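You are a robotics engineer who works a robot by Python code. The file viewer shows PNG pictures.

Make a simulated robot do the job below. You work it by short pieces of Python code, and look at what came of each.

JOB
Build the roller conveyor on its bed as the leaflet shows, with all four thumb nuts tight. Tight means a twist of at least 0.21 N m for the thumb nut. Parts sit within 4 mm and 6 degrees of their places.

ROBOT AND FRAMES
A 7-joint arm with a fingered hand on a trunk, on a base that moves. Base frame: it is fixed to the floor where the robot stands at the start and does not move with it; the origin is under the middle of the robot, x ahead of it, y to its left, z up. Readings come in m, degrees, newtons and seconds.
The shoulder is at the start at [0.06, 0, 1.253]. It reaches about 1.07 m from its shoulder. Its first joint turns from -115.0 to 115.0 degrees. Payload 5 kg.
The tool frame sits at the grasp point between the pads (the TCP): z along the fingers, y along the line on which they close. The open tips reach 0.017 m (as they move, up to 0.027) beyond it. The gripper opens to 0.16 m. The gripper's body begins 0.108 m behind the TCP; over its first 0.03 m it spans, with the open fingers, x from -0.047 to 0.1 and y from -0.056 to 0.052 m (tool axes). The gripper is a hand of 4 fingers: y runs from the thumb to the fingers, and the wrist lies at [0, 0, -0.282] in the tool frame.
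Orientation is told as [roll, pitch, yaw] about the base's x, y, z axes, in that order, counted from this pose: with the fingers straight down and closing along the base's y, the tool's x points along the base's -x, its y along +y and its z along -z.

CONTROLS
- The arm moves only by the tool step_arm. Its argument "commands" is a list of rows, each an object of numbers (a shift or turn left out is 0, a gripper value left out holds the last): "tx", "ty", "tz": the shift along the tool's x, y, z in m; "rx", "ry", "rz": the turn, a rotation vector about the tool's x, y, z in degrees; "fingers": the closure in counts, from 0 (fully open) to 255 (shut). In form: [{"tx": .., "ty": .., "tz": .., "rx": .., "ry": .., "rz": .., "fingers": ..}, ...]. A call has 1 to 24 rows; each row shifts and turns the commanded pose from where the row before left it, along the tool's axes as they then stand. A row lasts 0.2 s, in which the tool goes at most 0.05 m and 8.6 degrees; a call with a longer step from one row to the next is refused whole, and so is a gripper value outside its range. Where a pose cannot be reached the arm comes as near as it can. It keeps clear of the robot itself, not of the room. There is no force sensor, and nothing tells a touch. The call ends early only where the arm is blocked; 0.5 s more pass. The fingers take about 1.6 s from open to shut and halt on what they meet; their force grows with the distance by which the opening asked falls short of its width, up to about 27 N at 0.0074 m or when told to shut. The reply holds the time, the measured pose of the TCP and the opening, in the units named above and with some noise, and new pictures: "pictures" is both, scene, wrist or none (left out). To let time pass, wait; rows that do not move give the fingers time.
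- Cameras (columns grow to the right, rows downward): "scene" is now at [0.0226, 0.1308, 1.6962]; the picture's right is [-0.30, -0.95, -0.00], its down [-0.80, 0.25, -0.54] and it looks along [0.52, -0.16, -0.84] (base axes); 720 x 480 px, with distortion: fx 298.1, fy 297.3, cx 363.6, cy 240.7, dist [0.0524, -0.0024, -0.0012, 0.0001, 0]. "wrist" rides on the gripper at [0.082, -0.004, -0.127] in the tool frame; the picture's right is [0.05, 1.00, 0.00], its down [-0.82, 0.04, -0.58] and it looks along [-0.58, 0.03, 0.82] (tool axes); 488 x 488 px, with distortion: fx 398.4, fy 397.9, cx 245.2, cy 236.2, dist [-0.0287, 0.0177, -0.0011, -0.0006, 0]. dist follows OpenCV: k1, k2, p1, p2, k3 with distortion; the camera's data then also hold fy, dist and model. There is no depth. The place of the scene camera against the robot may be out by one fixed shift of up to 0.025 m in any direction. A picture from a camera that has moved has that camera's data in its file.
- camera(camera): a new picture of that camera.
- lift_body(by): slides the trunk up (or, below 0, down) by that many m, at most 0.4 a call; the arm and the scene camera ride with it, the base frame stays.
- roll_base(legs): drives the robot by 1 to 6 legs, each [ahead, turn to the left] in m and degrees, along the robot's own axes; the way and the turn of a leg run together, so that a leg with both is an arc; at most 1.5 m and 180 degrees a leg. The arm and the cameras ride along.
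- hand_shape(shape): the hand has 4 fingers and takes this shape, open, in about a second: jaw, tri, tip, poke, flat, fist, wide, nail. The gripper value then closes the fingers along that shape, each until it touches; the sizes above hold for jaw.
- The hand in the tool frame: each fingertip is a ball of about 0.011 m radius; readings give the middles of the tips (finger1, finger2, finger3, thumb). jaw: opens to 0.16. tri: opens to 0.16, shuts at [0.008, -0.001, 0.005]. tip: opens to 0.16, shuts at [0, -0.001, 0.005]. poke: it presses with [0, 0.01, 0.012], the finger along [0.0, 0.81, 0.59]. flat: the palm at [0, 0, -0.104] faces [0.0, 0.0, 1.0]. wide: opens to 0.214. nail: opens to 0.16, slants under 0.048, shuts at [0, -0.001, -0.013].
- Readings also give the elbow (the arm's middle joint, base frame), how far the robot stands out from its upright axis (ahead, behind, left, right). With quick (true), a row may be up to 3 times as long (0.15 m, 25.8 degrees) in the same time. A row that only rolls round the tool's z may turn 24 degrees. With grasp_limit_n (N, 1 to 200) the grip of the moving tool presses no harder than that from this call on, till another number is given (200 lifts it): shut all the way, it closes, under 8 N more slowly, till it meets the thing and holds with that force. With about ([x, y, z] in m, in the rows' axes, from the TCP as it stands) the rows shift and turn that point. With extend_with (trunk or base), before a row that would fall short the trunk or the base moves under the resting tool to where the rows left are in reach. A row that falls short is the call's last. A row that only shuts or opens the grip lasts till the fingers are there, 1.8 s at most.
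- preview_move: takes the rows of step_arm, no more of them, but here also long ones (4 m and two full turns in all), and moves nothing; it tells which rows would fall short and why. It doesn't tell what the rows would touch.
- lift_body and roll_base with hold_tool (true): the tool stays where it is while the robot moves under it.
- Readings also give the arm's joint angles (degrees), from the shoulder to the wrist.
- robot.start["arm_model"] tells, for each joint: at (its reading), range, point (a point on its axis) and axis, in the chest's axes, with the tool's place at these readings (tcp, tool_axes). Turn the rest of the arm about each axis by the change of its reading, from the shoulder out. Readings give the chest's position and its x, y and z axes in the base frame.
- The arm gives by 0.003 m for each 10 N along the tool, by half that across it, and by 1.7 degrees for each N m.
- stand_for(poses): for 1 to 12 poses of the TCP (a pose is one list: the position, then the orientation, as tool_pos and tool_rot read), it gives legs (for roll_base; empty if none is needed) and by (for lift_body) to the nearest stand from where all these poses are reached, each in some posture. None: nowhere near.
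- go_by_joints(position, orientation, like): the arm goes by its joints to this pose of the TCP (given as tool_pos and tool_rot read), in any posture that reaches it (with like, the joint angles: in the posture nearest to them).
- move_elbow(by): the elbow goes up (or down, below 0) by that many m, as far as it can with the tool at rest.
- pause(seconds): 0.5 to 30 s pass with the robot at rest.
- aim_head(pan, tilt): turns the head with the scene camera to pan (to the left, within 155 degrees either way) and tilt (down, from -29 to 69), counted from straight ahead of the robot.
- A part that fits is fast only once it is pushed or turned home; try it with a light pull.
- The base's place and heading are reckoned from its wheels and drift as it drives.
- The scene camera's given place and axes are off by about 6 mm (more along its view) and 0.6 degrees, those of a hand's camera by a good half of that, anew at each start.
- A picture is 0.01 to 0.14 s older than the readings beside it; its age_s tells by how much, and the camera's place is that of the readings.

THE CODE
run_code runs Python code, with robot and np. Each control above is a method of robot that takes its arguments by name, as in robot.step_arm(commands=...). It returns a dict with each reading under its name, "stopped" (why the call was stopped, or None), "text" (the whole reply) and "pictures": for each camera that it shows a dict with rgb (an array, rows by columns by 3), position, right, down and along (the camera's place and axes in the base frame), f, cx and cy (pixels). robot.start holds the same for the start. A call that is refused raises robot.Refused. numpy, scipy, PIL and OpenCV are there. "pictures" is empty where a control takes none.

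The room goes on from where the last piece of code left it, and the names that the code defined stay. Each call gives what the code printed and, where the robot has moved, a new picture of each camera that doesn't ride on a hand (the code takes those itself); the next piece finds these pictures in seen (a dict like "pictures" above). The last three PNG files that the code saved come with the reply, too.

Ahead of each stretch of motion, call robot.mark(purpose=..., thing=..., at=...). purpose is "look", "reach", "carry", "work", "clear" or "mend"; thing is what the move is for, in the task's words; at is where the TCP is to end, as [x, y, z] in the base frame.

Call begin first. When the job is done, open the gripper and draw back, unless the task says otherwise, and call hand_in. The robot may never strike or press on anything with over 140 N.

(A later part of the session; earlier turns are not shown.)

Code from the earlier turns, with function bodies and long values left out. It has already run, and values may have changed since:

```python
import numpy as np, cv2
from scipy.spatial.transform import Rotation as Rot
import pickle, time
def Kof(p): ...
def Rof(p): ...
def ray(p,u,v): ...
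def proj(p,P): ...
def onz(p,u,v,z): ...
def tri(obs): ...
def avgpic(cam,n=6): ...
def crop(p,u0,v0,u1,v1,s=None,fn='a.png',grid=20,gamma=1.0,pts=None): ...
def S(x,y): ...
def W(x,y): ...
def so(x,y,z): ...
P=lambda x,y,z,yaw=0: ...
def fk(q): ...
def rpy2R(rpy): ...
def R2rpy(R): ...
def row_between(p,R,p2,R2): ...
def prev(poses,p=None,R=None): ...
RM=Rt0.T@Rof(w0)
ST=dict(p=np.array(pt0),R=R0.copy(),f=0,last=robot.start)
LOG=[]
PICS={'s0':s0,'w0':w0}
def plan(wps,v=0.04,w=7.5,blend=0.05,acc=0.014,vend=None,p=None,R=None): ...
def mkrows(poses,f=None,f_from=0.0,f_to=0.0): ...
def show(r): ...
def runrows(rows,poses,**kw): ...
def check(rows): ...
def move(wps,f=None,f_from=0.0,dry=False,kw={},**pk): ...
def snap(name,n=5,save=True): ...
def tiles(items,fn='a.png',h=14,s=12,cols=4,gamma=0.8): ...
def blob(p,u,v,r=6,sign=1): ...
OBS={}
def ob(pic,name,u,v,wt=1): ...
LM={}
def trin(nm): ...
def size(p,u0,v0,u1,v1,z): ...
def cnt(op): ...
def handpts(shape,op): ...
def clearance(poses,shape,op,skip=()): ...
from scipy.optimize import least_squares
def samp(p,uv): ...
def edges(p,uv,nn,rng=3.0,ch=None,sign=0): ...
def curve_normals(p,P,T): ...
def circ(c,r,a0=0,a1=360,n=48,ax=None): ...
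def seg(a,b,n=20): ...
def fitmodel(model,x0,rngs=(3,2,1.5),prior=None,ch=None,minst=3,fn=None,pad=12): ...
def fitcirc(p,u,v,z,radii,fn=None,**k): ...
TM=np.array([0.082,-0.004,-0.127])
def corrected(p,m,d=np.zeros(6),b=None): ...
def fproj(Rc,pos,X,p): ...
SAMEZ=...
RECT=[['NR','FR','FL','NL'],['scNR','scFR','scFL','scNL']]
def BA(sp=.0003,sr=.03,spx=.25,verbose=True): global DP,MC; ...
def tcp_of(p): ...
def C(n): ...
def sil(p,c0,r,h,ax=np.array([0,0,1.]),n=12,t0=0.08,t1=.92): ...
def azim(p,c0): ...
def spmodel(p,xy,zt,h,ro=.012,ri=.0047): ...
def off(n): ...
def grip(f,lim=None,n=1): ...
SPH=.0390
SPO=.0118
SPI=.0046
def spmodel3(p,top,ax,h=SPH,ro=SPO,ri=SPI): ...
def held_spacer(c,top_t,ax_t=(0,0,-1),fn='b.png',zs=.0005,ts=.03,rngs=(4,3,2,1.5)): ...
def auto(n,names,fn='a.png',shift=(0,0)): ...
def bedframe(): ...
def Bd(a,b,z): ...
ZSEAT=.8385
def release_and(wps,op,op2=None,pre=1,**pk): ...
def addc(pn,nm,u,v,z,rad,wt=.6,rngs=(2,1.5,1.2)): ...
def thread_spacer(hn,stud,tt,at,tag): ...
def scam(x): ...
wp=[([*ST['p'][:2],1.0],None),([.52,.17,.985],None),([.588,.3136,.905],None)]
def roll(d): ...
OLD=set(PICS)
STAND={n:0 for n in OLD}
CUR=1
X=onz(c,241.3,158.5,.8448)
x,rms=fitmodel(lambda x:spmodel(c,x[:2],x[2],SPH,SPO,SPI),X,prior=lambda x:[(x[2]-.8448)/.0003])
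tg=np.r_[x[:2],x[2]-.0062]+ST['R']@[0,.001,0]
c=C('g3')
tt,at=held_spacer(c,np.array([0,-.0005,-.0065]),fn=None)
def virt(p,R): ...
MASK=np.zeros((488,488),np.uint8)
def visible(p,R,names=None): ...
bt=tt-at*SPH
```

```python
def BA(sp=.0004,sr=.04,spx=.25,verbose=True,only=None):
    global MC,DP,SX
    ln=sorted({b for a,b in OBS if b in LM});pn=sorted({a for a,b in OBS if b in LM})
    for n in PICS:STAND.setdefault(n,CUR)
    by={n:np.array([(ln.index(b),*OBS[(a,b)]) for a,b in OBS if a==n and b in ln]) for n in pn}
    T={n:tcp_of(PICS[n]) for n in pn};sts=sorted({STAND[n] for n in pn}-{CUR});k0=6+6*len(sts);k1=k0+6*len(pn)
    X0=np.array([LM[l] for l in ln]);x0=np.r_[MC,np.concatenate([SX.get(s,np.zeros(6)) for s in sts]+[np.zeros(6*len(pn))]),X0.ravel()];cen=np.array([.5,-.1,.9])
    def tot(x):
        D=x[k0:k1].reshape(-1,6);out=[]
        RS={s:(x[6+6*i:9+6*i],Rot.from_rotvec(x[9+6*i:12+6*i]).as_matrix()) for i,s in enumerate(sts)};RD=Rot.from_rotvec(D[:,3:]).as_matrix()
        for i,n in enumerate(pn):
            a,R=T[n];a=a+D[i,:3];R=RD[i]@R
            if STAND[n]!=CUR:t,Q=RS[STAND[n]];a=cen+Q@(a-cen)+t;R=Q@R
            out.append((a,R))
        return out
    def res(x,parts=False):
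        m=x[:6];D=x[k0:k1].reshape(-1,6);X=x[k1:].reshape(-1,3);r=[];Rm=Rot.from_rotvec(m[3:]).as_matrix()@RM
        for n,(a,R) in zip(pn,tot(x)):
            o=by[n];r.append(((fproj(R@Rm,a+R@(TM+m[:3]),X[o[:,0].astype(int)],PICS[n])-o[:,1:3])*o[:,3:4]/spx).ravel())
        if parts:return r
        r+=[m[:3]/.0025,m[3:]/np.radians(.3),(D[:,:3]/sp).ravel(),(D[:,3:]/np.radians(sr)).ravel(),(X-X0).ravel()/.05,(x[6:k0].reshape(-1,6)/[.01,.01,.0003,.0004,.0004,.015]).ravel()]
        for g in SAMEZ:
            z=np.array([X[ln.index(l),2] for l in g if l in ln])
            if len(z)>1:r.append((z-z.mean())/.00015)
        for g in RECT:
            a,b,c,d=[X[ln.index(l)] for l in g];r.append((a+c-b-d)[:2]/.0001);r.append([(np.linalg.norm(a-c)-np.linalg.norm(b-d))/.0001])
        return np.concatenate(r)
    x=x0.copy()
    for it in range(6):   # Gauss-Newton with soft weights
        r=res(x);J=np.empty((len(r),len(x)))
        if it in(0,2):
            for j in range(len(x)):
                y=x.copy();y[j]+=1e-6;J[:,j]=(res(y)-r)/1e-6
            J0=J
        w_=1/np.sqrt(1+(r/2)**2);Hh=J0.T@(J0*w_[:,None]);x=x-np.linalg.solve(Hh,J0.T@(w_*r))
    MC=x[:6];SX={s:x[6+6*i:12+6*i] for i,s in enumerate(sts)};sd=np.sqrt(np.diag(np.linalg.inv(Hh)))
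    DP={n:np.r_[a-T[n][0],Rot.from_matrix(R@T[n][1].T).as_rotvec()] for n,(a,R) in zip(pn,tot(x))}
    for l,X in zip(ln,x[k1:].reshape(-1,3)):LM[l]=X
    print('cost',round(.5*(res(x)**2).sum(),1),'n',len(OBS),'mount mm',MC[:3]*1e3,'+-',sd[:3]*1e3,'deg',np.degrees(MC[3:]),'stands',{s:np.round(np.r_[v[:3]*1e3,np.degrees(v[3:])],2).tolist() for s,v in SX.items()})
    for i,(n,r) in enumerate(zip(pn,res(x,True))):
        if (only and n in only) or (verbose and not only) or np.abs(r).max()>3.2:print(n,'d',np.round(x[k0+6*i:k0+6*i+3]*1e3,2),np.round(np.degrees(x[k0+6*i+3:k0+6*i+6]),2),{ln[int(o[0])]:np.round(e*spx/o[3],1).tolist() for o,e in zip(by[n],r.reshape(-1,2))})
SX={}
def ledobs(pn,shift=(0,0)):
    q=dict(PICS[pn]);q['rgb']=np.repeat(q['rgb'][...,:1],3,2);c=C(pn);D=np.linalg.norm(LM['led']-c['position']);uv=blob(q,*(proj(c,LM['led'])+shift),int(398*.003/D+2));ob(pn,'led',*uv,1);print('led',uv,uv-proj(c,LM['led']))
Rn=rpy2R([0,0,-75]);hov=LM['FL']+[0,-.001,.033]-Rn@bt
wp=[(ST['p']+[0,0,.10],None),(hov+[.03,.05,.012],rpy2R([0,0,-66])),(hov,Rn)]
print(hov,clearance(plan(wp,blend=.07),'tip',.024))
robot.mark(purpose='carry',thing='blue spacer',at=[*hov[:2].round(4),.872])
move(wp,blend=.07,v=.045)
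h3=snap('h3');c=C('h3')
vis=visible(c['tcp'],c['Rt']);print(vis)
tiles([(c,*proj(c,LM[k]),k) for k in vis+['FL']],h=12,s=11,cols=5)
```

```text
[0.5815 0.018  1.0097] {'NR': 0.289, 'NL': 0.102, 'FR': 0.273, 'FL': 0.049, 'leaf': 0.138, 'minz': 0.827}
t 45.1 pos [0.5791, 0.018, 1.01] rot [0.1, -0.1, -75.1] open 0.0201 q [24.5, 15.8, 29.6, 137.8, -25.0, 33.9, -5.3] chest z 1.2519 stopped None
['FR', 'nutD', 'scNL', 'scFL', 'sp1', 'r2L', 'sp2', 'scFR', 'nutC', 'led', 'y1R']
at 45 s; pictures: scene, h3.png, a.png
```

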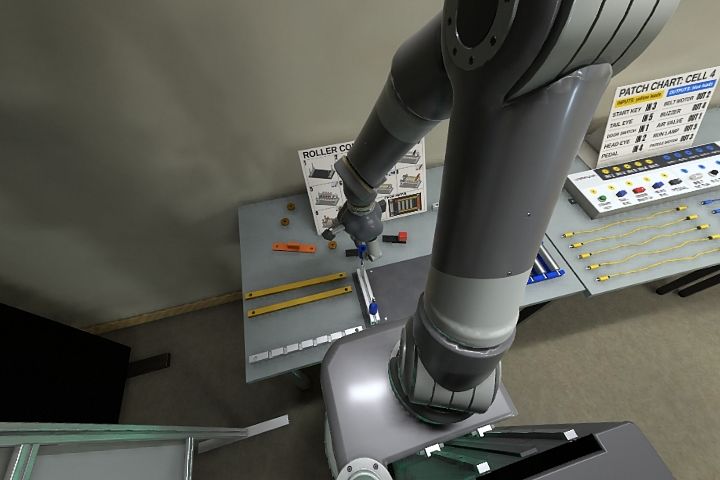

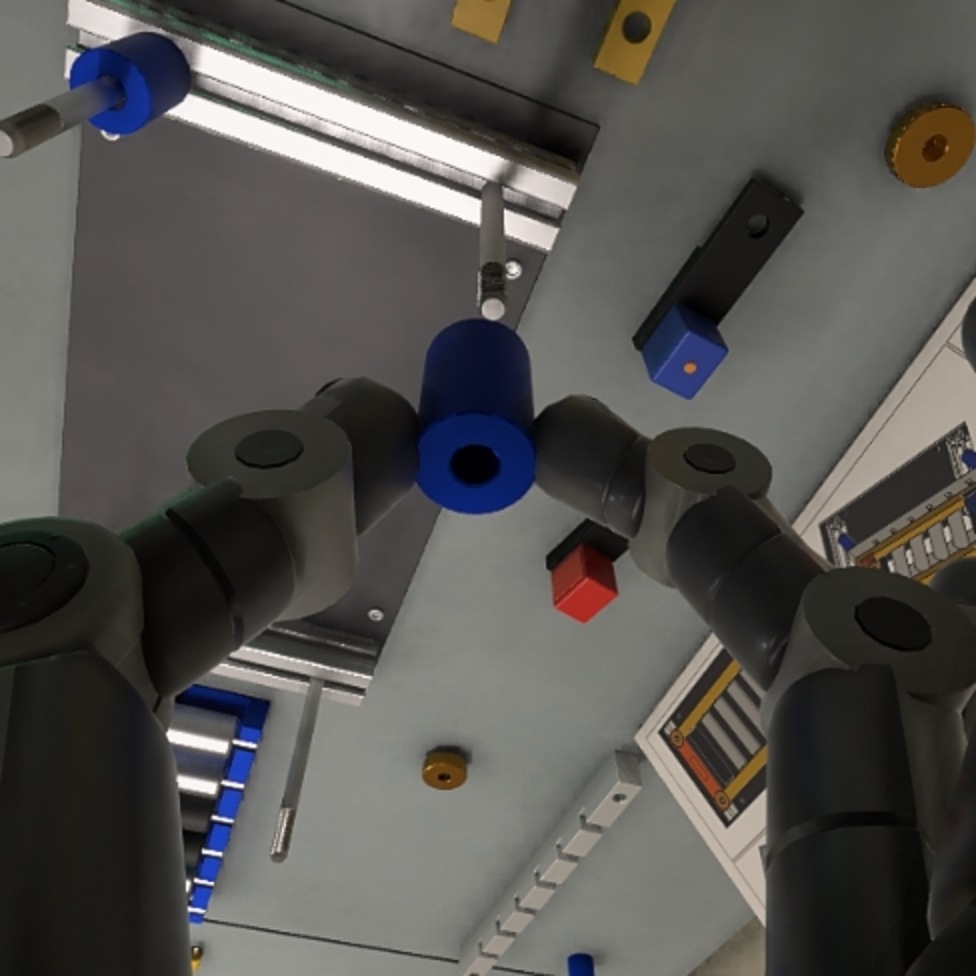

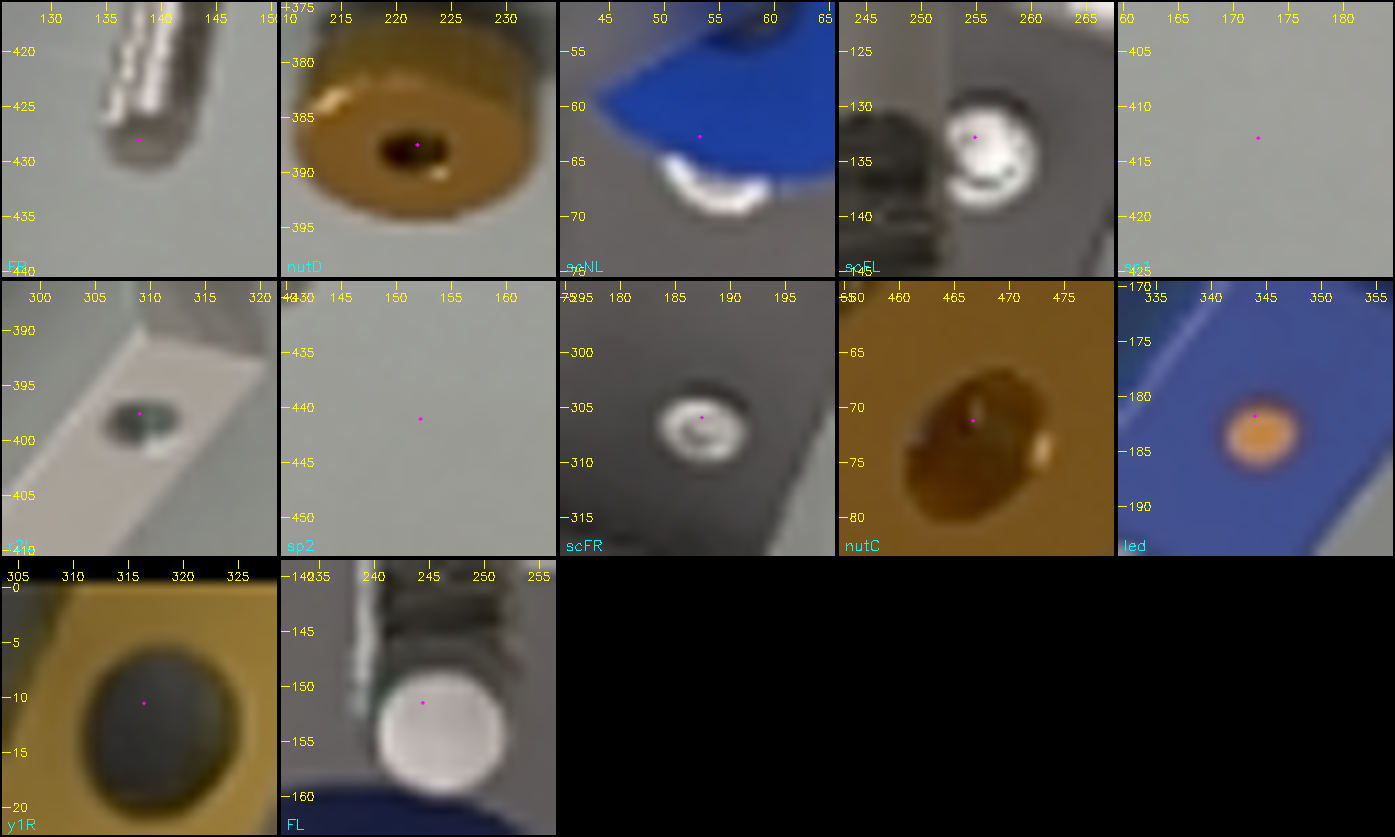

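```python
NEW=[];GONE={'sp1','sp2'}
addc('h3','FL',246,154.3,.9425,[.003],1.2);addc('h3','FR',138.3,429,.9425,[.003],.7);addc('h3','nutD',221.7,388.3,.8195,[.0045],.5);addc('h3','r2L',309.3,398.7,.8306,[.0046],.5)
addc('h3','nutC',467,73.8,.8195,[.0047],.5);addc('h3','y1R',318,13.2,.8186,[.0049],.7)
auto('h3',['scFR'],fn=None,shift=(0,1));ledobs('h3',(.5,2))
addc('w3','nutA',92,357.5,.8195,[.0045],.4);addc('w3','stL',172.5,187.3,.811,[.0047],.7)
SAMEZ.append(['stL','stR'])
t0=time.time();BA(only=['h3','w3']);print(time.time()-t0)
c=C('h3');tt,at=held_spacer(c,tt,at,fn='b.png')
B=c['tcp']+c['Rt']@(tt-at*SPH);d=LM['FL']-B;print('diff mm',d*1e3,{k:LM[k] for k in('FL','FR','NL','NR','sp3')})
```

```text
scFR [187.46 306.97] pred diff [0.11 1.1 ]
led (np.float64(344.5058723645111), np.float64(183.60478279326446)) [0.6048 1.868 ]
cost 16.2 n 75 mount mm [3.0784 1.5665 0.0197] +- [0.5234 0.5264 2.4293] deg [-0.0447 -0.1313 -0.1174] stands {0: [1.01, -1.21, -0.05, 0.0, 0.0, -0.12]}
h3 d [-0.04 -0.    0.05] [-0.  0.  0.] {'FL': [0.0, -0.0], 'FR': [-0.1, 0.3], 'nutD': [0.2, -0.0], 'r2L': [-0.2, -0.1], 'nutC': [-0.0, 0.1], 'y1R': [-0.0, -0.0], 'scFR': [0.1, -0.2], 'led': [-0.0, 0.0]}
w3 d [0.03 0.01 0.04] [-0. -0.  0.] {'nutA': [0.0, 0.1], 'stL': [0.0, -0.0]}
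0.7680995464324951
top world [0.5783 0.0171 1.0138] tilt deg [-0.0356 -0.6607] top tool [-0.4566 -0.963  -4.0127] bottom tool [ 0.0892 -0.8606 34.9833] rms 0.16
diff mm [  3.5264   0.492  -32.4089] {'FL': array([0.5819, 0.018 , 0.9424]), 'FR': array([ 0.5718, -0.2713,  0.9424]), 'NL': array([0.4602, 0.0223, 0.9425]), 'NR': array([ 0.4501, -0.2671,  0.9424]), 'sp3': array([ 0.8763, -0.6229,  0.845 ])}
at 45 s; pictures: b.png
```

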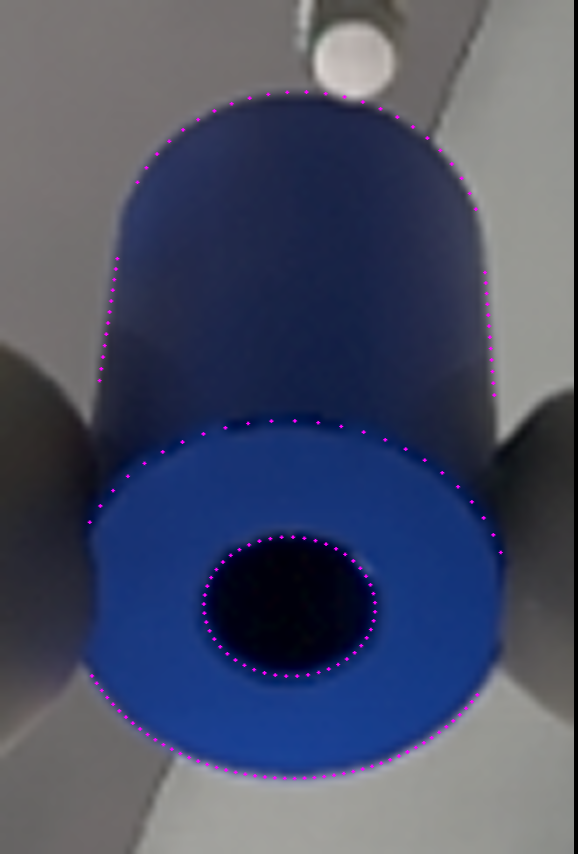

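```python
RAD=dict(r1R=.0053,y1R=.0049,y2R=.0049,y1L=.0049,y2L=.0049,r1L=.0053,stL=.0047,stR=.0047,NR=.003,NL=.003,FR=.003,FL=.003)
def measure(c,nm,uv):
    X=LM[nm];D=np.linalg.norm(X-c['position'])
    if nm=='led':
        q=dict(c);q['rgb']=np.repeat(q['rgb'][...,:1],3,2);return np.array(blob(q,*uv,int(398*.003/D+2))),1
    if nm[:2] in('sc','tr'):return np.array(blob(c,*uv,int(np.ceil(398*.0045/D+1.8)))),.8
    rad=[.0118,.0046] if nm.startswith('sp') else [RAD.get(nm,.0046)]
    u,x,rms=fitcirc(c,*uv,X[2],rad,rngs=(2.2,1.5,1.2),prior=lambda x:(x[2:]-np.array(rad))/.0002)
    return u,(1 if nm.startswith('sp') else .8 if nm in('NR','NL','FR','FL') or nm[0]=='y' or nm[:2]=='st' else .5)
def locate(n,names,fn=None,keep=True,gate=1.0):
    """pose of one picture from mapped landmarks"""
    DP.pop(n,None);STAND.setdefault(n,CUR)
    for k in [k for k in OBS if k[0]==n]:del OBS[k]
    d=np.zeros(6);names=[k for k in names if k not in GONE]
    for it in range(2):
        c=corrected(PICS[n],MC,d);O={}
        for nm in names:
            uv=proj(c,LM[nm])
            if uv.min()<9 or uv.max()>478:continue
            try:
                u,wt=measure(c,nm,uv)
                if np.isfinite(u).all():O[nm]=(u,wt)
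            except Exception:pass
        if not O:print('no landmarks');return c
        X=np.array([LM[k] for k in O]);U=np.array([v[0] for v in O.values()]);Wt=np.array([v[1] for v in O.values()])[:,None]
        f=lambda d:np.r_[((np.atleast_2d(proj(corrected(PICS[n],MC,d),X))-U)*Wt/.25).ravel(),d[:3]/.0005,d[3:]/np.radians(.05)]
        d=least_squares(f,d,loss='cauchy',f_scale=2,x_scale=1e-3).x
    DP[n]=d;c=C(n);e=np.atleast_2d(proj(c,X))-U
    if keep:
        for (k,(u,wt)),ee in zip(O.items(),e):
            if np.abs(ee).max()<gate:ob(n,k,*u,wt)
    print(n,'tcp',c['tcp'],'d',np.round(d[:3]*1e3,2),np.round(np.degrees(d[3:]),2),{k:np.round(a,1).tolist() for k,a in zip(O,e)})
    if fn:tiles([(c,*v[0],k,[v[0]]) for k,v in O.items()],fn=fn,h=12,s=10,cols=5)
    return c
def pre_spacer(hn,stud,tt,at,tag,names,gap=.006):
    c=C(hn);B=c['tcp']+c['Rt']@(tt-at*SPH);d=LM[stud]-B;p1=ST['p']+[d[0],d[1],0]
    move([(p1+[0,0,d[2]+.016],None),(p1+[0,0,d[2]+gap],None)],v=.014,acc=.008,blend=.005)
    snap('i'+tag);c=locate('i'+tag,names);t2,a2=held_spacer(c,tt,at,fn=None)
    B=c['tcp']+c['Rt']@(t2-a2*SPH);d=LM[stud]-B;print('diff mm',d*1e3);return t2,a2,d
tt,at,d=pre_spacer('h3','FL',tt,at,'3',['FR','nutD','r2L','scFR','nutC','led','y1R'])
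```

```text
t 46.2 pos [0.583, 0.0191, 0.9834] rot [0.1, -0.1, -75.0] open 0.0201 q [23.1, 20.5, 28.3, 137.6, -30.5, 30.1, 1.6] chest z 1.252 stopped None
i3 tcp [0.5822 0.0182 0.9838] d [-0.06  0.5   0.52] [-0.    0.01  0.  ] {'FR': [-0.1, 0.5], 'nutD': [0.3, 0.0], 'r2L': [-0.2, -0.3], 'scFR': [0.1, -0.1], 'led': [-0.1, -0.0], 'y1R': [0.1, -0.1]}
top world [0.5814 0.0174 0.9876] tilt deg [ 0.0416 -0.7442] top tool [-0.6205 -0.9619 -3.8401] bottom tool [ 0.0381 -0.8591 35.1542] rms 0.17
diff mm [ 0.4863  0.1115 -6.1917]
at 46 s; pictures: scene, i3.png
```

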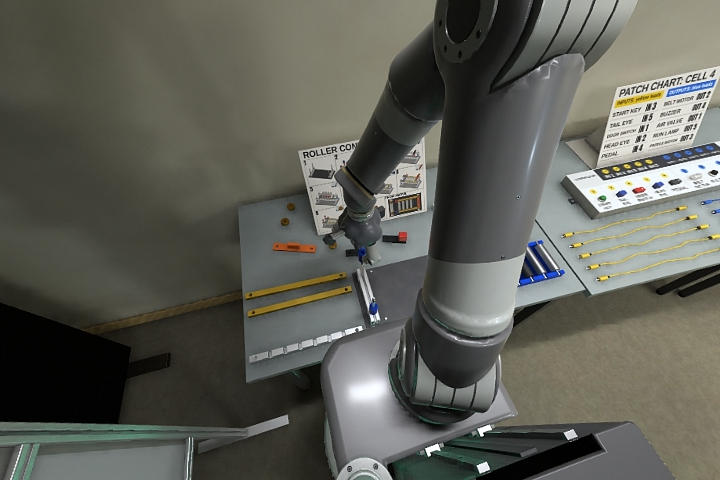

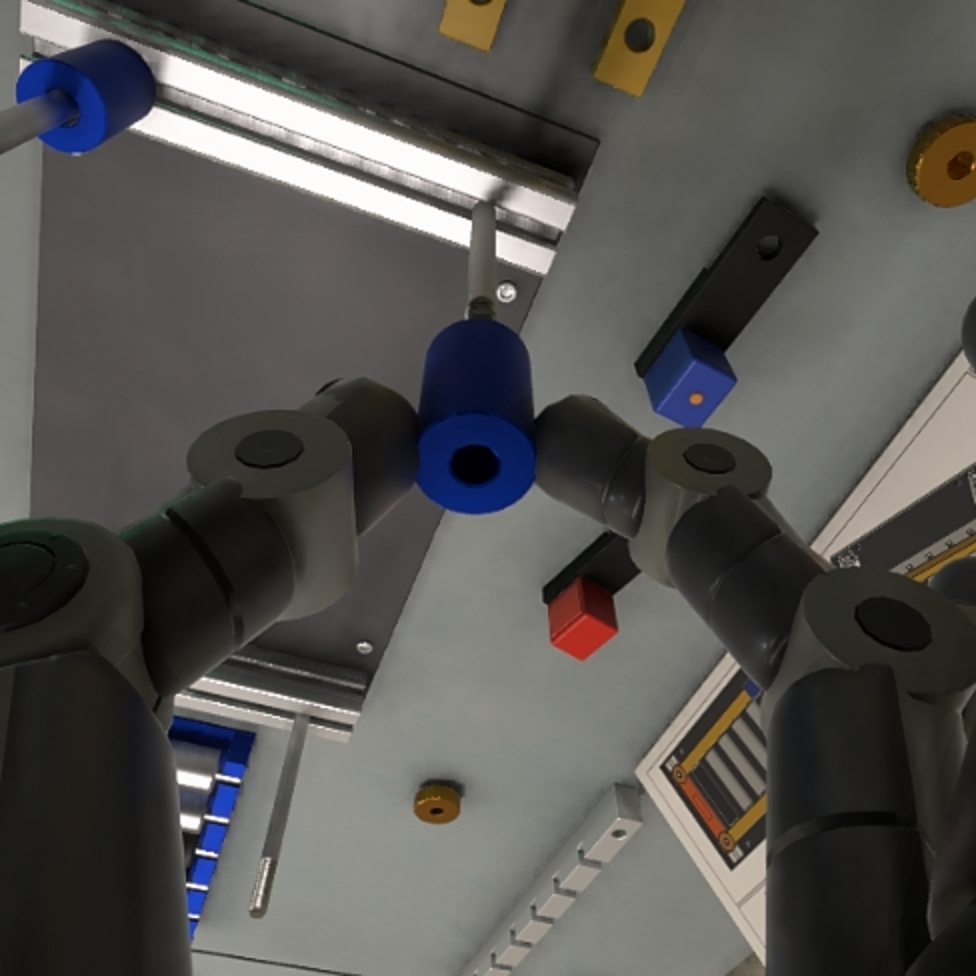

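```python
def slide(d,drop,**k):
    p1=ST['p']+[d[0],d[1],0]
    kk=dict(v=.022,acc=.003,vend=.004,blend=.002);kk.update(k)
    return move([(p1+[0,0,-.003],None),(p1+[0,0,-drop],None)],**kk)
slide(d,-d[2]+LM['FL'][2]-ZSEAT)
j3=snap('j3');c=locate('j3',['scFL','FL','scFR','y1R','nutD','led'][:3]);held_spacer(c,tt,at,fn=None)
def tiltR(az,tilt): return rpy2R([0,-tilt,az])
for tilt in(28,32,36):
    Rn=tiltR(-44,tilt);tg=np.r_[LM['sp3'][:2],.835]-Rn@[0,-.001,.005]
    print(tilt,tg);move([([*ST['p'][:2],1.02],None),([.68,-.38,1.02],tiltR(-50,15)),(tg+[-.02,.02,.07],Rn),(tg,None)],dry=True)
```

```text
t 48.9 pos [0.5832, 0.0172, 0.8745] rot [0.1, -0.1, -75.0] open 0.0198 q [5.6, 37.0, 9.2, 135.6, -39.5, 11.0, 20.2] chest z 1.252 stopped None
j3 tcp [0.5823 0.0181 0.874 ] d [ 0.67  0.35 -0.18] [-0.03  0.    0.01] {'scFL': [-7.6, -17.9], 'FL': [0.1, -0.1], 'scFR': [0.1, 0.2]}
top world [0.5824 0.0181 0.8784] tilt deg [1.9469 0.1231] top tool [-0.0402  0.1453 -4.3384] bottom tool [ 0.3667 -1.1727 34.6372] rms 0.25
28 [ 0.8753 -0.6205  0.8394]
27 every row is in reach
fingertips at the last pose, as now bent (base frame): [[0.919, -0.537, 0.823], [0.886, -0.61, 0.835], [0.965, -0.562, 0.856], [0.856, -0.638, 0.839]]
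32 [ 0.8751 -0.6203  0.8392]
27 every row is in reach
fingertips at the last pose, as now bent (base frame): [[0.92, -0.539, 0.821], [0.886, -0.611, 0.836], [0.964, -0.562, 0.858], [0.856, -0.639, 0.839]]
36 [ 0.8749 -0.6201  0.839 ]
27 every row is in reach
fingertips at the last pose, as now bent (base frame): [[0.92, -0.539, 0.819], [0.886, -0.611, 0.835], [0.962, -0.56, 0.86], [0.856, -0.638, 0.839]]
at 49 s; pictures: scene, j3.png
```

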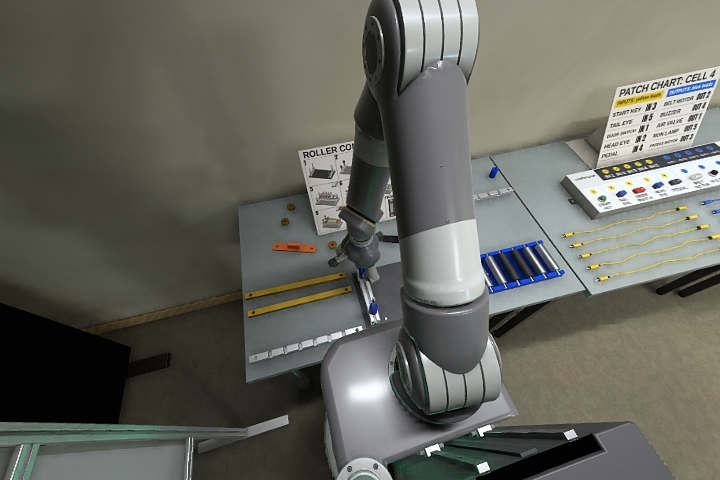

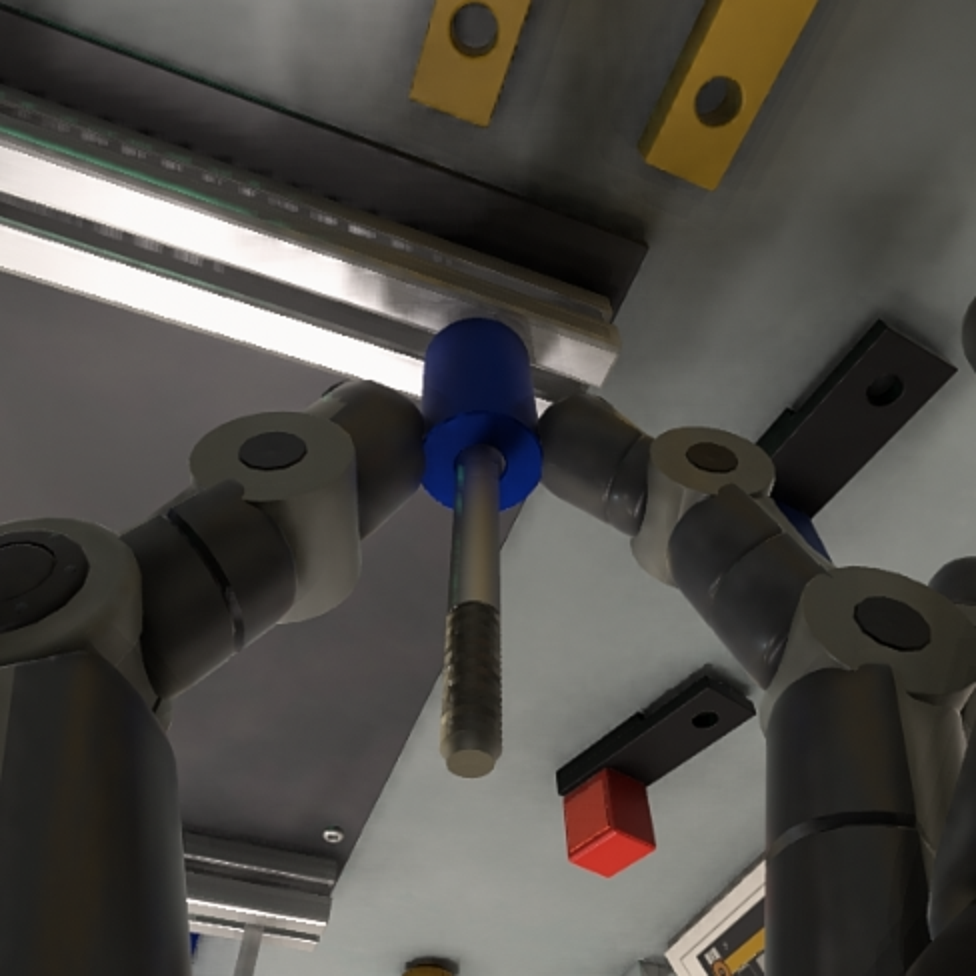

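```python
locate('j3',['FL','scFR','y1R','y2R'])
Rs=rpy2R([2.5,-32,-44]);tg=np.r_[LM['sp3'][:2],.8368]-Rs@[0,-.001,.005];print(tg)
hv=tg+[-.008,.008,.04]
robot.mark(purpose='clear',thing='blue spacer',at=[.582,.018,.99])
grip(cnt(.046))
wp=[([*ST['p'][:2],1.01],None),([.66,-.36,1.01],rpy2R([1,-15,-55])),(hv+[-.02,.02,.04],Rs),(hv,None)]
print(clearance(plan(wp,blend=[.045,.12,.03],v=.048),'tip',.046),len(plan(wp,blend=[.045,.12,.03],v=.048)))
robot.mark(purpose='reach',thing='blue spacer',at=tg.tolist())
move(wp,blend=[.045,.12,.03],v=.048)
w4=snap('w4');c=C('w4');print(proj(c,LM['sp3']),c['tcp'],c['cmd'][0])
```

```text
j3 tcp [0.5823 0.0181 0.874 ] d [ 0.69  0.35 -0.16] [-0.03 -0.01  0.  ] {'FL': [0.0, -0.1], 'scFR': [0.0, 0.2], 'y1R': [0.3, 0.2], 'y2R': [-0.2, -0.1]}
[ 0.8749 -0.6204  0.8411]
t 50.4 pos [0.5831, 0.0171, 0.8743] rot [0.1, -0.1, -75.0] open 0.0473 q [5.5, 37.0, 9.2, 135.5, -39.5, 11.1, 20.2] chest z 1.252 stopped None
[[0.0294, 0.1214, -0.0124], [0.0, 0.0338, 0.0064], [-0.0305, 0.1247, -0.0143], [-0.0006, -0.0347, 0.0033]]
{'NR': 0.152, 'NL': 0.064, 'FR': 0.057, 'FL': 0.014, 'leaf': 0.067, 'minz': 0.863} 22
t 56.1 pos [0.8645, -0.6125, 0.8826] rot [2.4, -31.9, -44.3] open 0.0478 q [55.6, 78.8, 27.4, 47.6, -48.1, 31.9, -80.8] chest z 1.2518 stopped None
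[241.4626 166.0317] [ 0.8633 -0.6128  0.882 ] [ 0.8669 -0.6124  0.8811]
at 56 s; pictures: scene, w4.png
```

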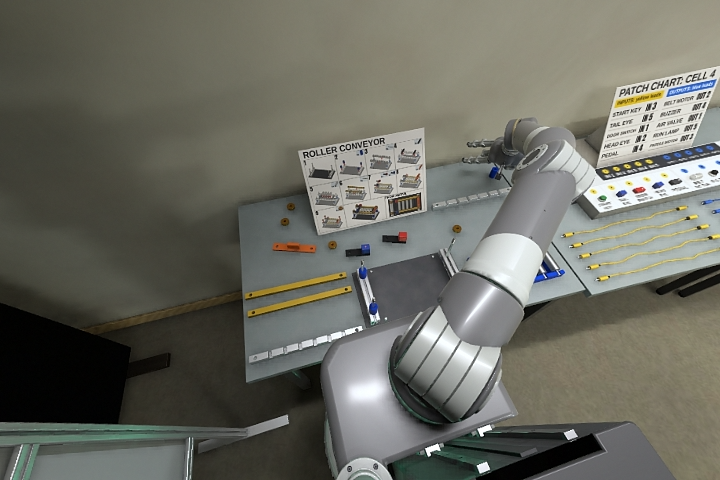

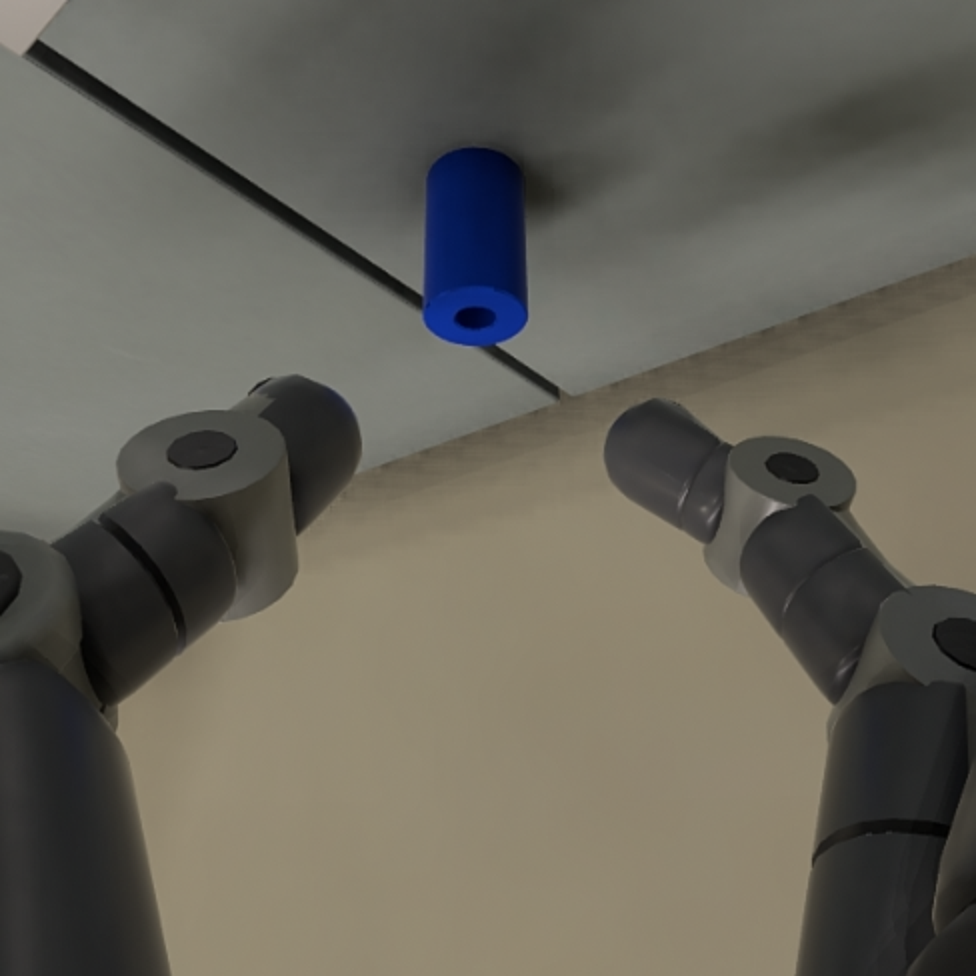

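```python
c=C('w4');X=onz(c,237.5,158.5,.8450-.003)
def spmodel(p,xy,zt,h,ro=.012,ri=.0047):
    top=np.r_[xy,zt];bot=np.r_[xy,zt-h];a=azim(p,top)
    return [(p,*circ(top,ri)),(p,*circ(top,ro)),(p,*circ(bot,ro,a-75,a+75,24))]+[(p,*s) for s in sil(p,bot,ro,h)]
x,rms=fitmodel(lambda x:spmodel(c,x[:2],x[2],SPH,SPO,SPI),X,rngs=(4,3,2,1.5),fn='b.png');print(x,rms,LM['sp3'])
x2,rms=fitmodel(lambda x:spmodel(c,x[:2],x[2],x[3],SPO,SPI),np.r_[x,SPH]);print(x2,rms)
ob('w4','sp3',*proj(c,x),1)
BA(only=['w4']);c=C('w4')
x,rms=fitmodel(lambda x:spmodel(c,x[:2],x[2],SPH,SPO,SPI),LM['sp3'],rngs=(4,3,2,1.5));print(x,rms,LM['sp3'],c['tcp'],R2rpy(c['Rt']))
```

```text
[ 0.8727 -0.6223  0.8429] 0.16155737997446104 [ 0.8763 -0.6229  0.845 ]
[ 0.8723 -0.6219  0.8433  0.0387] 0.1535465934021799
cost 24.5 n 86 mount mm [2.7066 1.468  5.1442] +- [0.4241 0.498  1.6436] deg [-0.0257 -0.1247 -0.045 ] stands {0: [0.07, -1.37, -0.16, 0.01, 0.0, -0.15]}
w4 d [ 0.16 -0.01  0.2 ] [-0. -0.  0.] {'sp3': [0.0, 0.0]}
[ 0.875  -0.6245  0.839 ] 0.1555868775288689 [ 0.8742 -0.6237  0.8397] [ 0.8635 -0.6128  0.8822] [  2.4261 -32.0478 -44.2174]
at 56 s; pictures: b.png
```

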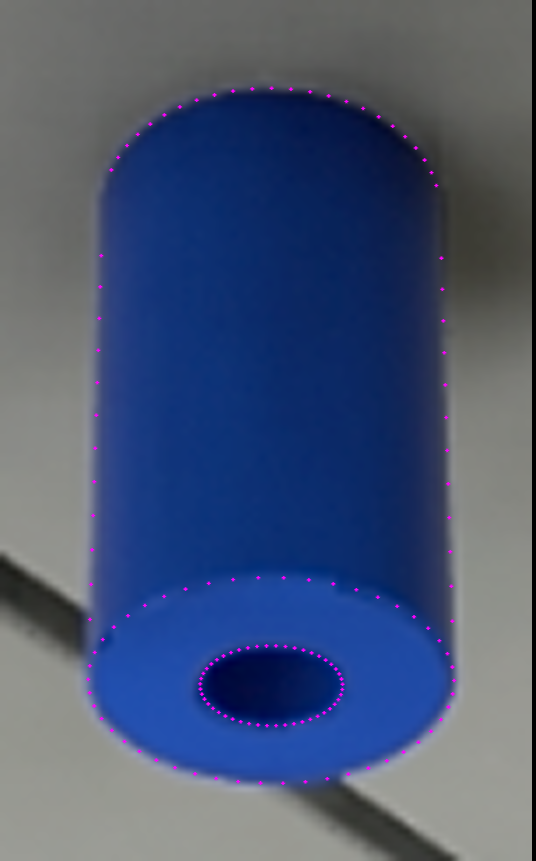

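```python
def inner(p,ug,vg,sgn):
    best=[]
    for v in np.arange(vg-22,vg+23,1.):
        o,st=edges(p,np.array([[ug-sgn*((v-vg)**2/60.),v]]),np.array([[1.,0]]),5);best.append((v,ug-sgn*((v-vg)**2/60.)+o[0]))
    b=np.array(best);c=np.polyfit(b[:,0],b[:,1],2)
    for k in range(3):
        e=np.abs(np.polyval(c,b[:,0])-b[:,1]);ok=e<max(.5,np.percentile(e,70));c=np.polyfit(b[ok,0],b[ok,1],2)
    v=-c[1]/(2*c[0]);return np.polyval(c,v),v,1/(2*abs(c[0]))
rows=[]
for n,(ut,vt),(uf,vf) in [('w1',(34,212),(440,228)),('w2',(169,218),(312,226)),('k2',(185,220),(299,226)),('w3',(181.5,218),(301,226)),('w4',(180.5,218),(302.3,226))]:
    p=PICS[n];a=inner(p,ut,vt,1);b=inner(p,uf,vf,-1);ft=p['rd']['fingertips']
    def tdir(u,v):
        d=Rot.from_rotvec(MC[3:]).as_matrix()@RM@np.r_[cv2.undistortPoints(np.array([[[u,v]]],float),Kof(p),np.array(p['dist'],float))[0,0],1];return d
    da,db=tdir(*a[:2]),tdir(*b[:2])
    ta=np.arctan2(da[1],np.hypot(da[0],da[2]));tb=np.arctan2(db[1],np.hypot(db[0],db[2]))
    print(n,np.round(a,1),np.round(b,1),ft[3],ft[1],p['rd']['opening'],'elev',np.degrees(np.arctan2(-da[0],da[2])),np.degrees(np.arctan2(-db[0],db[2])))
    rows.append((ta,tb,ft[3][1],ft[1][1]))
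def rf(x):
    D,y0,rt,rfi=x;return np.array([[ (y0+(D-.0014)*np.tan(ta)-rt/np.cos(ta)-yt),(y0+D*np.tan(tb)+rfi/np.cos(tb)-yf)] for ta,tb,yt,yf in rows]).ravel()
s=least_squares(lambda x:np.r_[rf(x),(x[2]-x[3])*.3],[.155,-.003,.011,.011]);print(s.x,rf(s.x)*1e3)
for e in(0,.002,.005):print(e,np.hypot(.0848,.127+.0056-e),np.degrees(np.arctan2(.0848,.127+.0056-e)))
```

```text
w1 [ 33.7 216.8  39.4] [439.5 232.2  30.2] [-0.0005, -0.0934, 0.0034] [0.0005, 0.0897, 0.0059] 0.1599 elev 33.87555256496925 33.5251832905813
w2 [168.7 220.8  28.4] [311.1 226.3  20.6] [0.0003, -0.0399, 0.0037] [-0.0003, 0.038, 0.0054] 0.0553 elev 33.60060686302674 33.48864626690056
k2 [184.5 221.9  28.2] [298.5 225.8  21.8] [0.0002, -0.0339, 0.004] [0.0001, 0.0324, 0.0058] 0.0452 elev 33.651564756548545 33.491654568906704
w3 [181.4 221.5  28.5] [299.8 225.   21.6] [-0.0008, -0.0353, 0.0041] [0.0, 0.0328, 0.0057] 0.0462 elev 33.62437526133316 33.37033630938265
w4 [180.3 221.5  28.7] [301.3 226.2  21.3] [-0.0001, -0.0364, 0.0039] [0.0, 0.0338, 0.0064] 0.0478 elev 33.62457580343738 33.53659368215152
[ 0.1549 -0.0039  0.0114  0.0109] [ 0.4752  0.4989 -0.4737 -0.5233 -0.3694  0.0651 -0.1564  0.165   0.5271 -0.2086]
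0 0.15739695041518434 32.59962038964894
0.002 0.15571576670331105 32.99610199606953
0.005 0.1532083548635648 33.60709035080739
at 56 s; pictures: none, as the robot has not moved
```

```python
import inspect
TM=np.array([0.082,-0.004,-0.127])
_src=None
MPRI=np.array([0,0,.004]);MSIG=np.array([.0025,.0025,.0009])
def BA(sp=.0004,sr=.04,spx=.25,only=None):
    global MC,DP,SX,ZT,ZTAB,ZSEAT
    ln=sorted({b for a,b in OBS if b in LM});pn=sorted({a for a,b in OBS if b in LM})
    for n in PICS:STAND.setdefault(n,CUR)
    by={n:np.array([(ln.index(b),*OBS[(a,b)]) for a,b in OBS if a==n and b in ln]) for n in pn}
    T={n:tcp_of(PICS[n]) for n in pn};sts=sorted({STAND[n] for n in pn}-{CUR});k0=6+6*len(sts);k1=k0+6*len(pn)
    X0=np.array([LM[l] for l in ln]);x0=np.r_[MC,np.concatenate([SX.get(s,np.zeros(6)) for s in sts]+[np.zeros(6*len(pn))]),X0.ravel()];cen=np.array([.5,-.1,.9])
    TA=np.array([T[n][0] for n in pn]);TR=np.array([T[n][1] for n in pn]);si=np.array([sts.index(STAND[n]) if STAND[n]!=CUR else len(sts) for n in pn])
    pi=np.concatenate([[i]*len(by[n]) for i,n in enumerate(pn)]);OO=np.vstack([by[n] for n in pn]);li=OO[:,0].astype(int);P0=PICS['w0']
    def tot(x):
        D=x[k0:k1].reshape(-1,6);SS=np.vstack([x[6:k0].reshape(-1,6),np.zeros(6)]);Q=Rot.from_rotvec(SS[:,3:]).as_matrix()[si]
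        return cen+np.einsum('nij,nj->ni',Q,TA+D[:,:3]-cen)+SS[si,:3],Q@Rot.from_rotvec(D[:,3:]).as_matrix()@TR
    def res(x,parts=False):
        m=x[:6];D=x[k0:k1].reshape(-1,6);X=x[k1:].reshape(-1,3);Rm=Rot.from_rotvec(m[3:]).as_matrix()@RM;a,R=tot(x)
        Q=np.einsum('ni,nij->nj',X[li]-(a+R@(TM+m[:3]))[pi],(R@Rm)[pi]);e=(fproj(np.eye(3),np.zeros(3),Q,P0)-OO[:,1:3])
        if parts:return e
        r=[(e*OO[:,3:4]/spx).ravel(),(m[:3]-MPRI)/MSIG,m[3:]/np.radians(.3),(D[:,:3]/sp).ravel(),(D[:,3:]/np.radians(sr)).ravel(),(X-X0).ravel()/.05,(x[6:k0].reshape(-1,6)/[.01,.01,.0003,.0004,.0004,.015]).ravel()]
        for g in SAMEZ:
            z=np.array([X[ln.index(l),2] for l in g if l in ln])
            if len(z)>1:r.append((z-z.mean())/.00015)
        for g in RECT:
            a,b,c,d=[X[ln.index(l)] for l in g];r.append((a+c-b-d)[:2]/.0001);r.append([(np.linalg.norm(a-c)-np.linalg.norm(b-d))/.0001])
        return np.concatenate(r)
    x=x0.copy()
    for it in range(8):
        r=res(x)
        if it in(0,2):
            J0=np.empty((len(r),len(x)))
            for j in range(len(x)):
                y=x.copy();y[j]+=1e-6;J0[:,j]=(res(y)-r)/1e-6
        w_=1/np.sqrt(1+(r/2)**2) if it else np.ones(len(r));Hh=J0.T@(J0*w_[:,None]);x=x-np.linalg.solve(Hh,J0.T@(w_*r))
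    MC=x[:6];SX={s:x[6+6*i:12+6*i] for i,s in enumerate(sts)};sd=np.sqrt(np.diag(np.linalg.inv(Hh)));a,R=tot(x)
    DP={n:np.r_[a[i]-T[n][0],Rot.from_matrix(R[i]@T[n][1].T).as_rotvec()] for i,n in enumerate(pn)}
    for l,X in zip(ln,x[k1:].reshape(-1,3)):LM[l]=X
    ZT=np.mean([LM[k][2] for k in('NR','NL','FR','FL')]);ZTAB=ZT-.1365;ZSEAT=ZT-.104
    print('cost',round(.5*(res(x)**2).sum(),1),'n',len(OBS),'mount mm',MC[:3]*1e3,'deg',np.degrees(MC[3:]),'ZT',round(ZT,4),'stands',{s:np.round(np.r_[v[:3]*1e3,np.degrees(v[3:])],2).tolist() for s,v in SX.items()})
    e=res(x,True)
    for i,n in enumerate(pn):
        if (only and n in only) or np.abs(e[pi==i]*OO[pi==i,3:4]).max()>.7:print(n,'d',np.round(x[k0+6*i:k0+6*i+3]*1e3,2),np.round(np.degrees(x[k0+6*i+3:k0+6*i+6]),2),{ln[int(o[0])]:np.round(q,1).tolist() for o,q in zip(by[n],e[pi==i])})
BA(only=['w4'])
def anchor(n):
    c=C(n);ST['p']=ST['p']-c['cmd'][0]+c['tcp'];ST['R']=c['Rt']@c['cmd'][1].T@ST['R'];PICS[n]['cmd']=(c['tcp'].copy(),c['Rt'].copy())
c=C('w4');x,rms=fitmodel(lambda x:spmodel(c,x[:2],x[2],SPH,SPO,SPI),LM['sp3'],rngs=(4,3,2,1.5));print(x,LM['sp3'],ZTAB)
anchor('w4')
X=(x+LM['sp3'])/2;tg=X+[0,0,-.0085]-Rs@[0,-.0007,.005];print(tg,'idle tip low',(tg+Rs@[.03,.112,-.004])[2]-.011)
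move([(tg+[0,0,.012],Rs),(tg,None)],v=.02,acc=.008,blend=.01)
k4=snap('k4');c=C('k4');x,rms=fitmodel(lambda x:spmodel(c,x[:2],x[2],SPH,SPO,SPI),X,rngs=(4,3,2,1.5));print(x,'pinch point in tool',c['Rt'].T@(x+[0,0,-.0085]-c['tcp'])*1e3)
```

```text
cost 22.9 n 86 mount mm [2.6658 1.4176 4.6381] deg [-0.027  -0.1188 -0.0403] ZT 0.9376 stands {0: [0.02, -1.32, -0.17, 0.01, 0.0, -0.15]}
w4 d [ 0.17 -0.04  0.24] [-0. -0.  0.] {'sp3': [0.0, 0.0]}
[ 0.8748 -0.6244  0.8394] [ 0.874  -0.6237  0.8402] 0.80114207857765
[ 0.8728 -0.6218  0.8356] idle tip low 0.8161975847370446
t 57.5 pos [0.8735, -0.6212, 0.8355] rot [2.4, -31.9, -44.2] open 0.0478 q [53.4, 87.9, 29.1, 35.4, -47.2, 34.5, -86.7] chest z 1.2518 stopped None
[ 0.8755 -0.6238  0.8393] pinch point in tool [-1.1631  0.1193  5.623 ]
at 58 s; pictures: scene, k4.png
```

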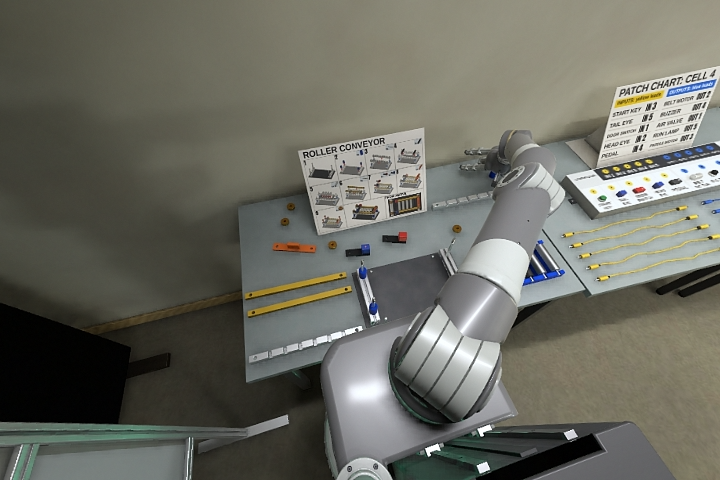

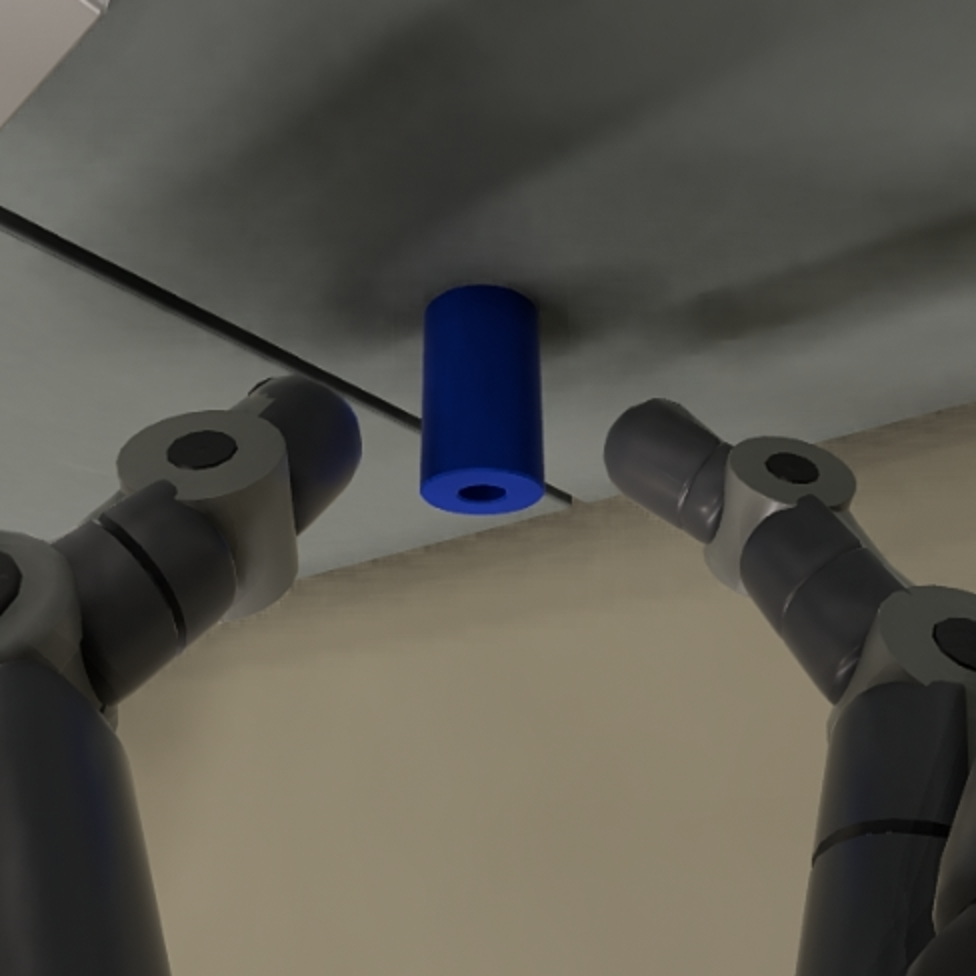

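```python
grip(255,10)
g4=snap('g4');c=C('g4')
tt,at=held_spacer(c,c['Rt'].T@(x-c['tcp']),c['Rt'].T@[0,0,1.],fn='b.png',zs=.002);bt=tt-at*SPH
for az in(-70,-80,-90,-100,-110,-120):
    Rn=rpy2R([2.5,-32,az]);hov=LM['FR']+[0,0,.014]-Rn@bt;print(az,[k for k in visible(hov,Rn) if k not in GONE],clearance([(hov,Rn),(hov-[0,0,.06],Rn),(hov-[0,0,.118],Rn)],'tip',.046))
    move([(ST['p']+[-.03,.03,.07],None),(hov+[.03,-.04,.02],Rn),(hov,None),(hov-[0,0,.118],None)],dry=True)
```

```text
t 59.6 pos [0.8736, -0.6214, 0.8359] rot [2.4, -31.9, -44.3] open 0.0201 q [53.4, 87.8, 29.1, 35.4, -47.3, 34.4, -86.6] chest z 1.2518 stopped None
[[0.0301, 0.1125, -0.0053], [-0.0002, 0.0188, 0.0062], [-0.0304, 0.1139, -0.0059], [0.0003, -0.0228, 0.0043]]
top world [ 0.8752 -0.6243  0.8405] tilt deg [-0.2807 -0.5734] top tool [-5.4827 -0.0047 -2.0322] bottom tool [15.3121 -1.0119 30.9461] rms 0.16
-70 ['FR', 'nutD', 'r2L', 'tr1', 'tr2'] {'NR': 0.047, 'NL': 0.15, 'FR': 0.018, 'FL': 0.125, 'leaf': 0.119, 'minz': 0.85}
19 every row is in reach
fingertips at the last pose, as now bent (base frame): [[0.662, -0.203, 0.861], [0.587, -0.266, 0.864], [0.681, -0.249, 0.894], [0.548, -0.28, 0.864]]
-80 ['FR', 'nutD', 'r2L', 'tr1', 'tr2'] {'NR': 0.053, 'NL': 0.146, 'FR': 0.018, 'FL': 0.121, 'leaf': 0.11, 'minz': 0.85}
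19 every row is in reach
fingertips at the last pose, as now bent (base frame): [[0.673, -0.22, 0.861], [0.588, -0.269, 0.864], [0.683, -0.269, 0.894], [0.547, -0.276, 0.864]]
-90 ['FR', 'nutD', 'sp3', 'tr1'] {'NR': 0.059, 'NL': 0.145, 'FR': 0.018, 'FL': 0.125, 'leaf': 0.102, 'minz': 0.85}
19 every row is in reach
fingertips at the last pose, as now bent (base frame): [[0.68, -0.239, 0.861], [0.588, -0.272, 0.864], [0.682, -0.289, 0.894], [0.547, -0.272, 0.864]]
-100 ['FR', 'nutD', 'r2R', 'tr1'] {'NR': 0.066, 'NL': 0.152, 'FR': 0.018, 'FL': 0.123, 'leaf': 0.097, 'minz': 0.85}
19 every row is in reach
fingertips at the last pose, as now bent (base frame): [[0.684, -0.259, 0.861], [0.588, -0.276, 0.864], [0.678, -0.309, 0.894], [0.547, -0.268, 0.864]]
-110 ['FR', 'nutD', 'tr1'] {'NR': 0.074, 'NL': 0.166, 'FR': 0.018, 'FL': 0.12, 'leaf': 0.095, 'minz': 0.85}
19 every row is in reach
fingertips at the last pose, as now bent (base frame): [[0.685, -0.279, 0.861], [0.587, -0.279, 0.864], [0.67, -0.327, 0.893], [0.548, -0.265, 0.864]]
-120 ['NR', 'FR', 'nutD', 'tr1'] {'NR': 0.077, 'NL': 0.186, 'FR': 0.018, 'FL': 0.125, 'leaf': 0.097, 'minz': 0.85}
20 every row is in reach
fingertips at the last pose, as now bent (base frame): [[0.683, -0.299, 0.861], [0.586, -0.281, 0.864], [0.659, -0.343, 0.893], [0.55, -0.261, 0.864]]
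at 60 s; pictures: scene, g4.png, b.png
```

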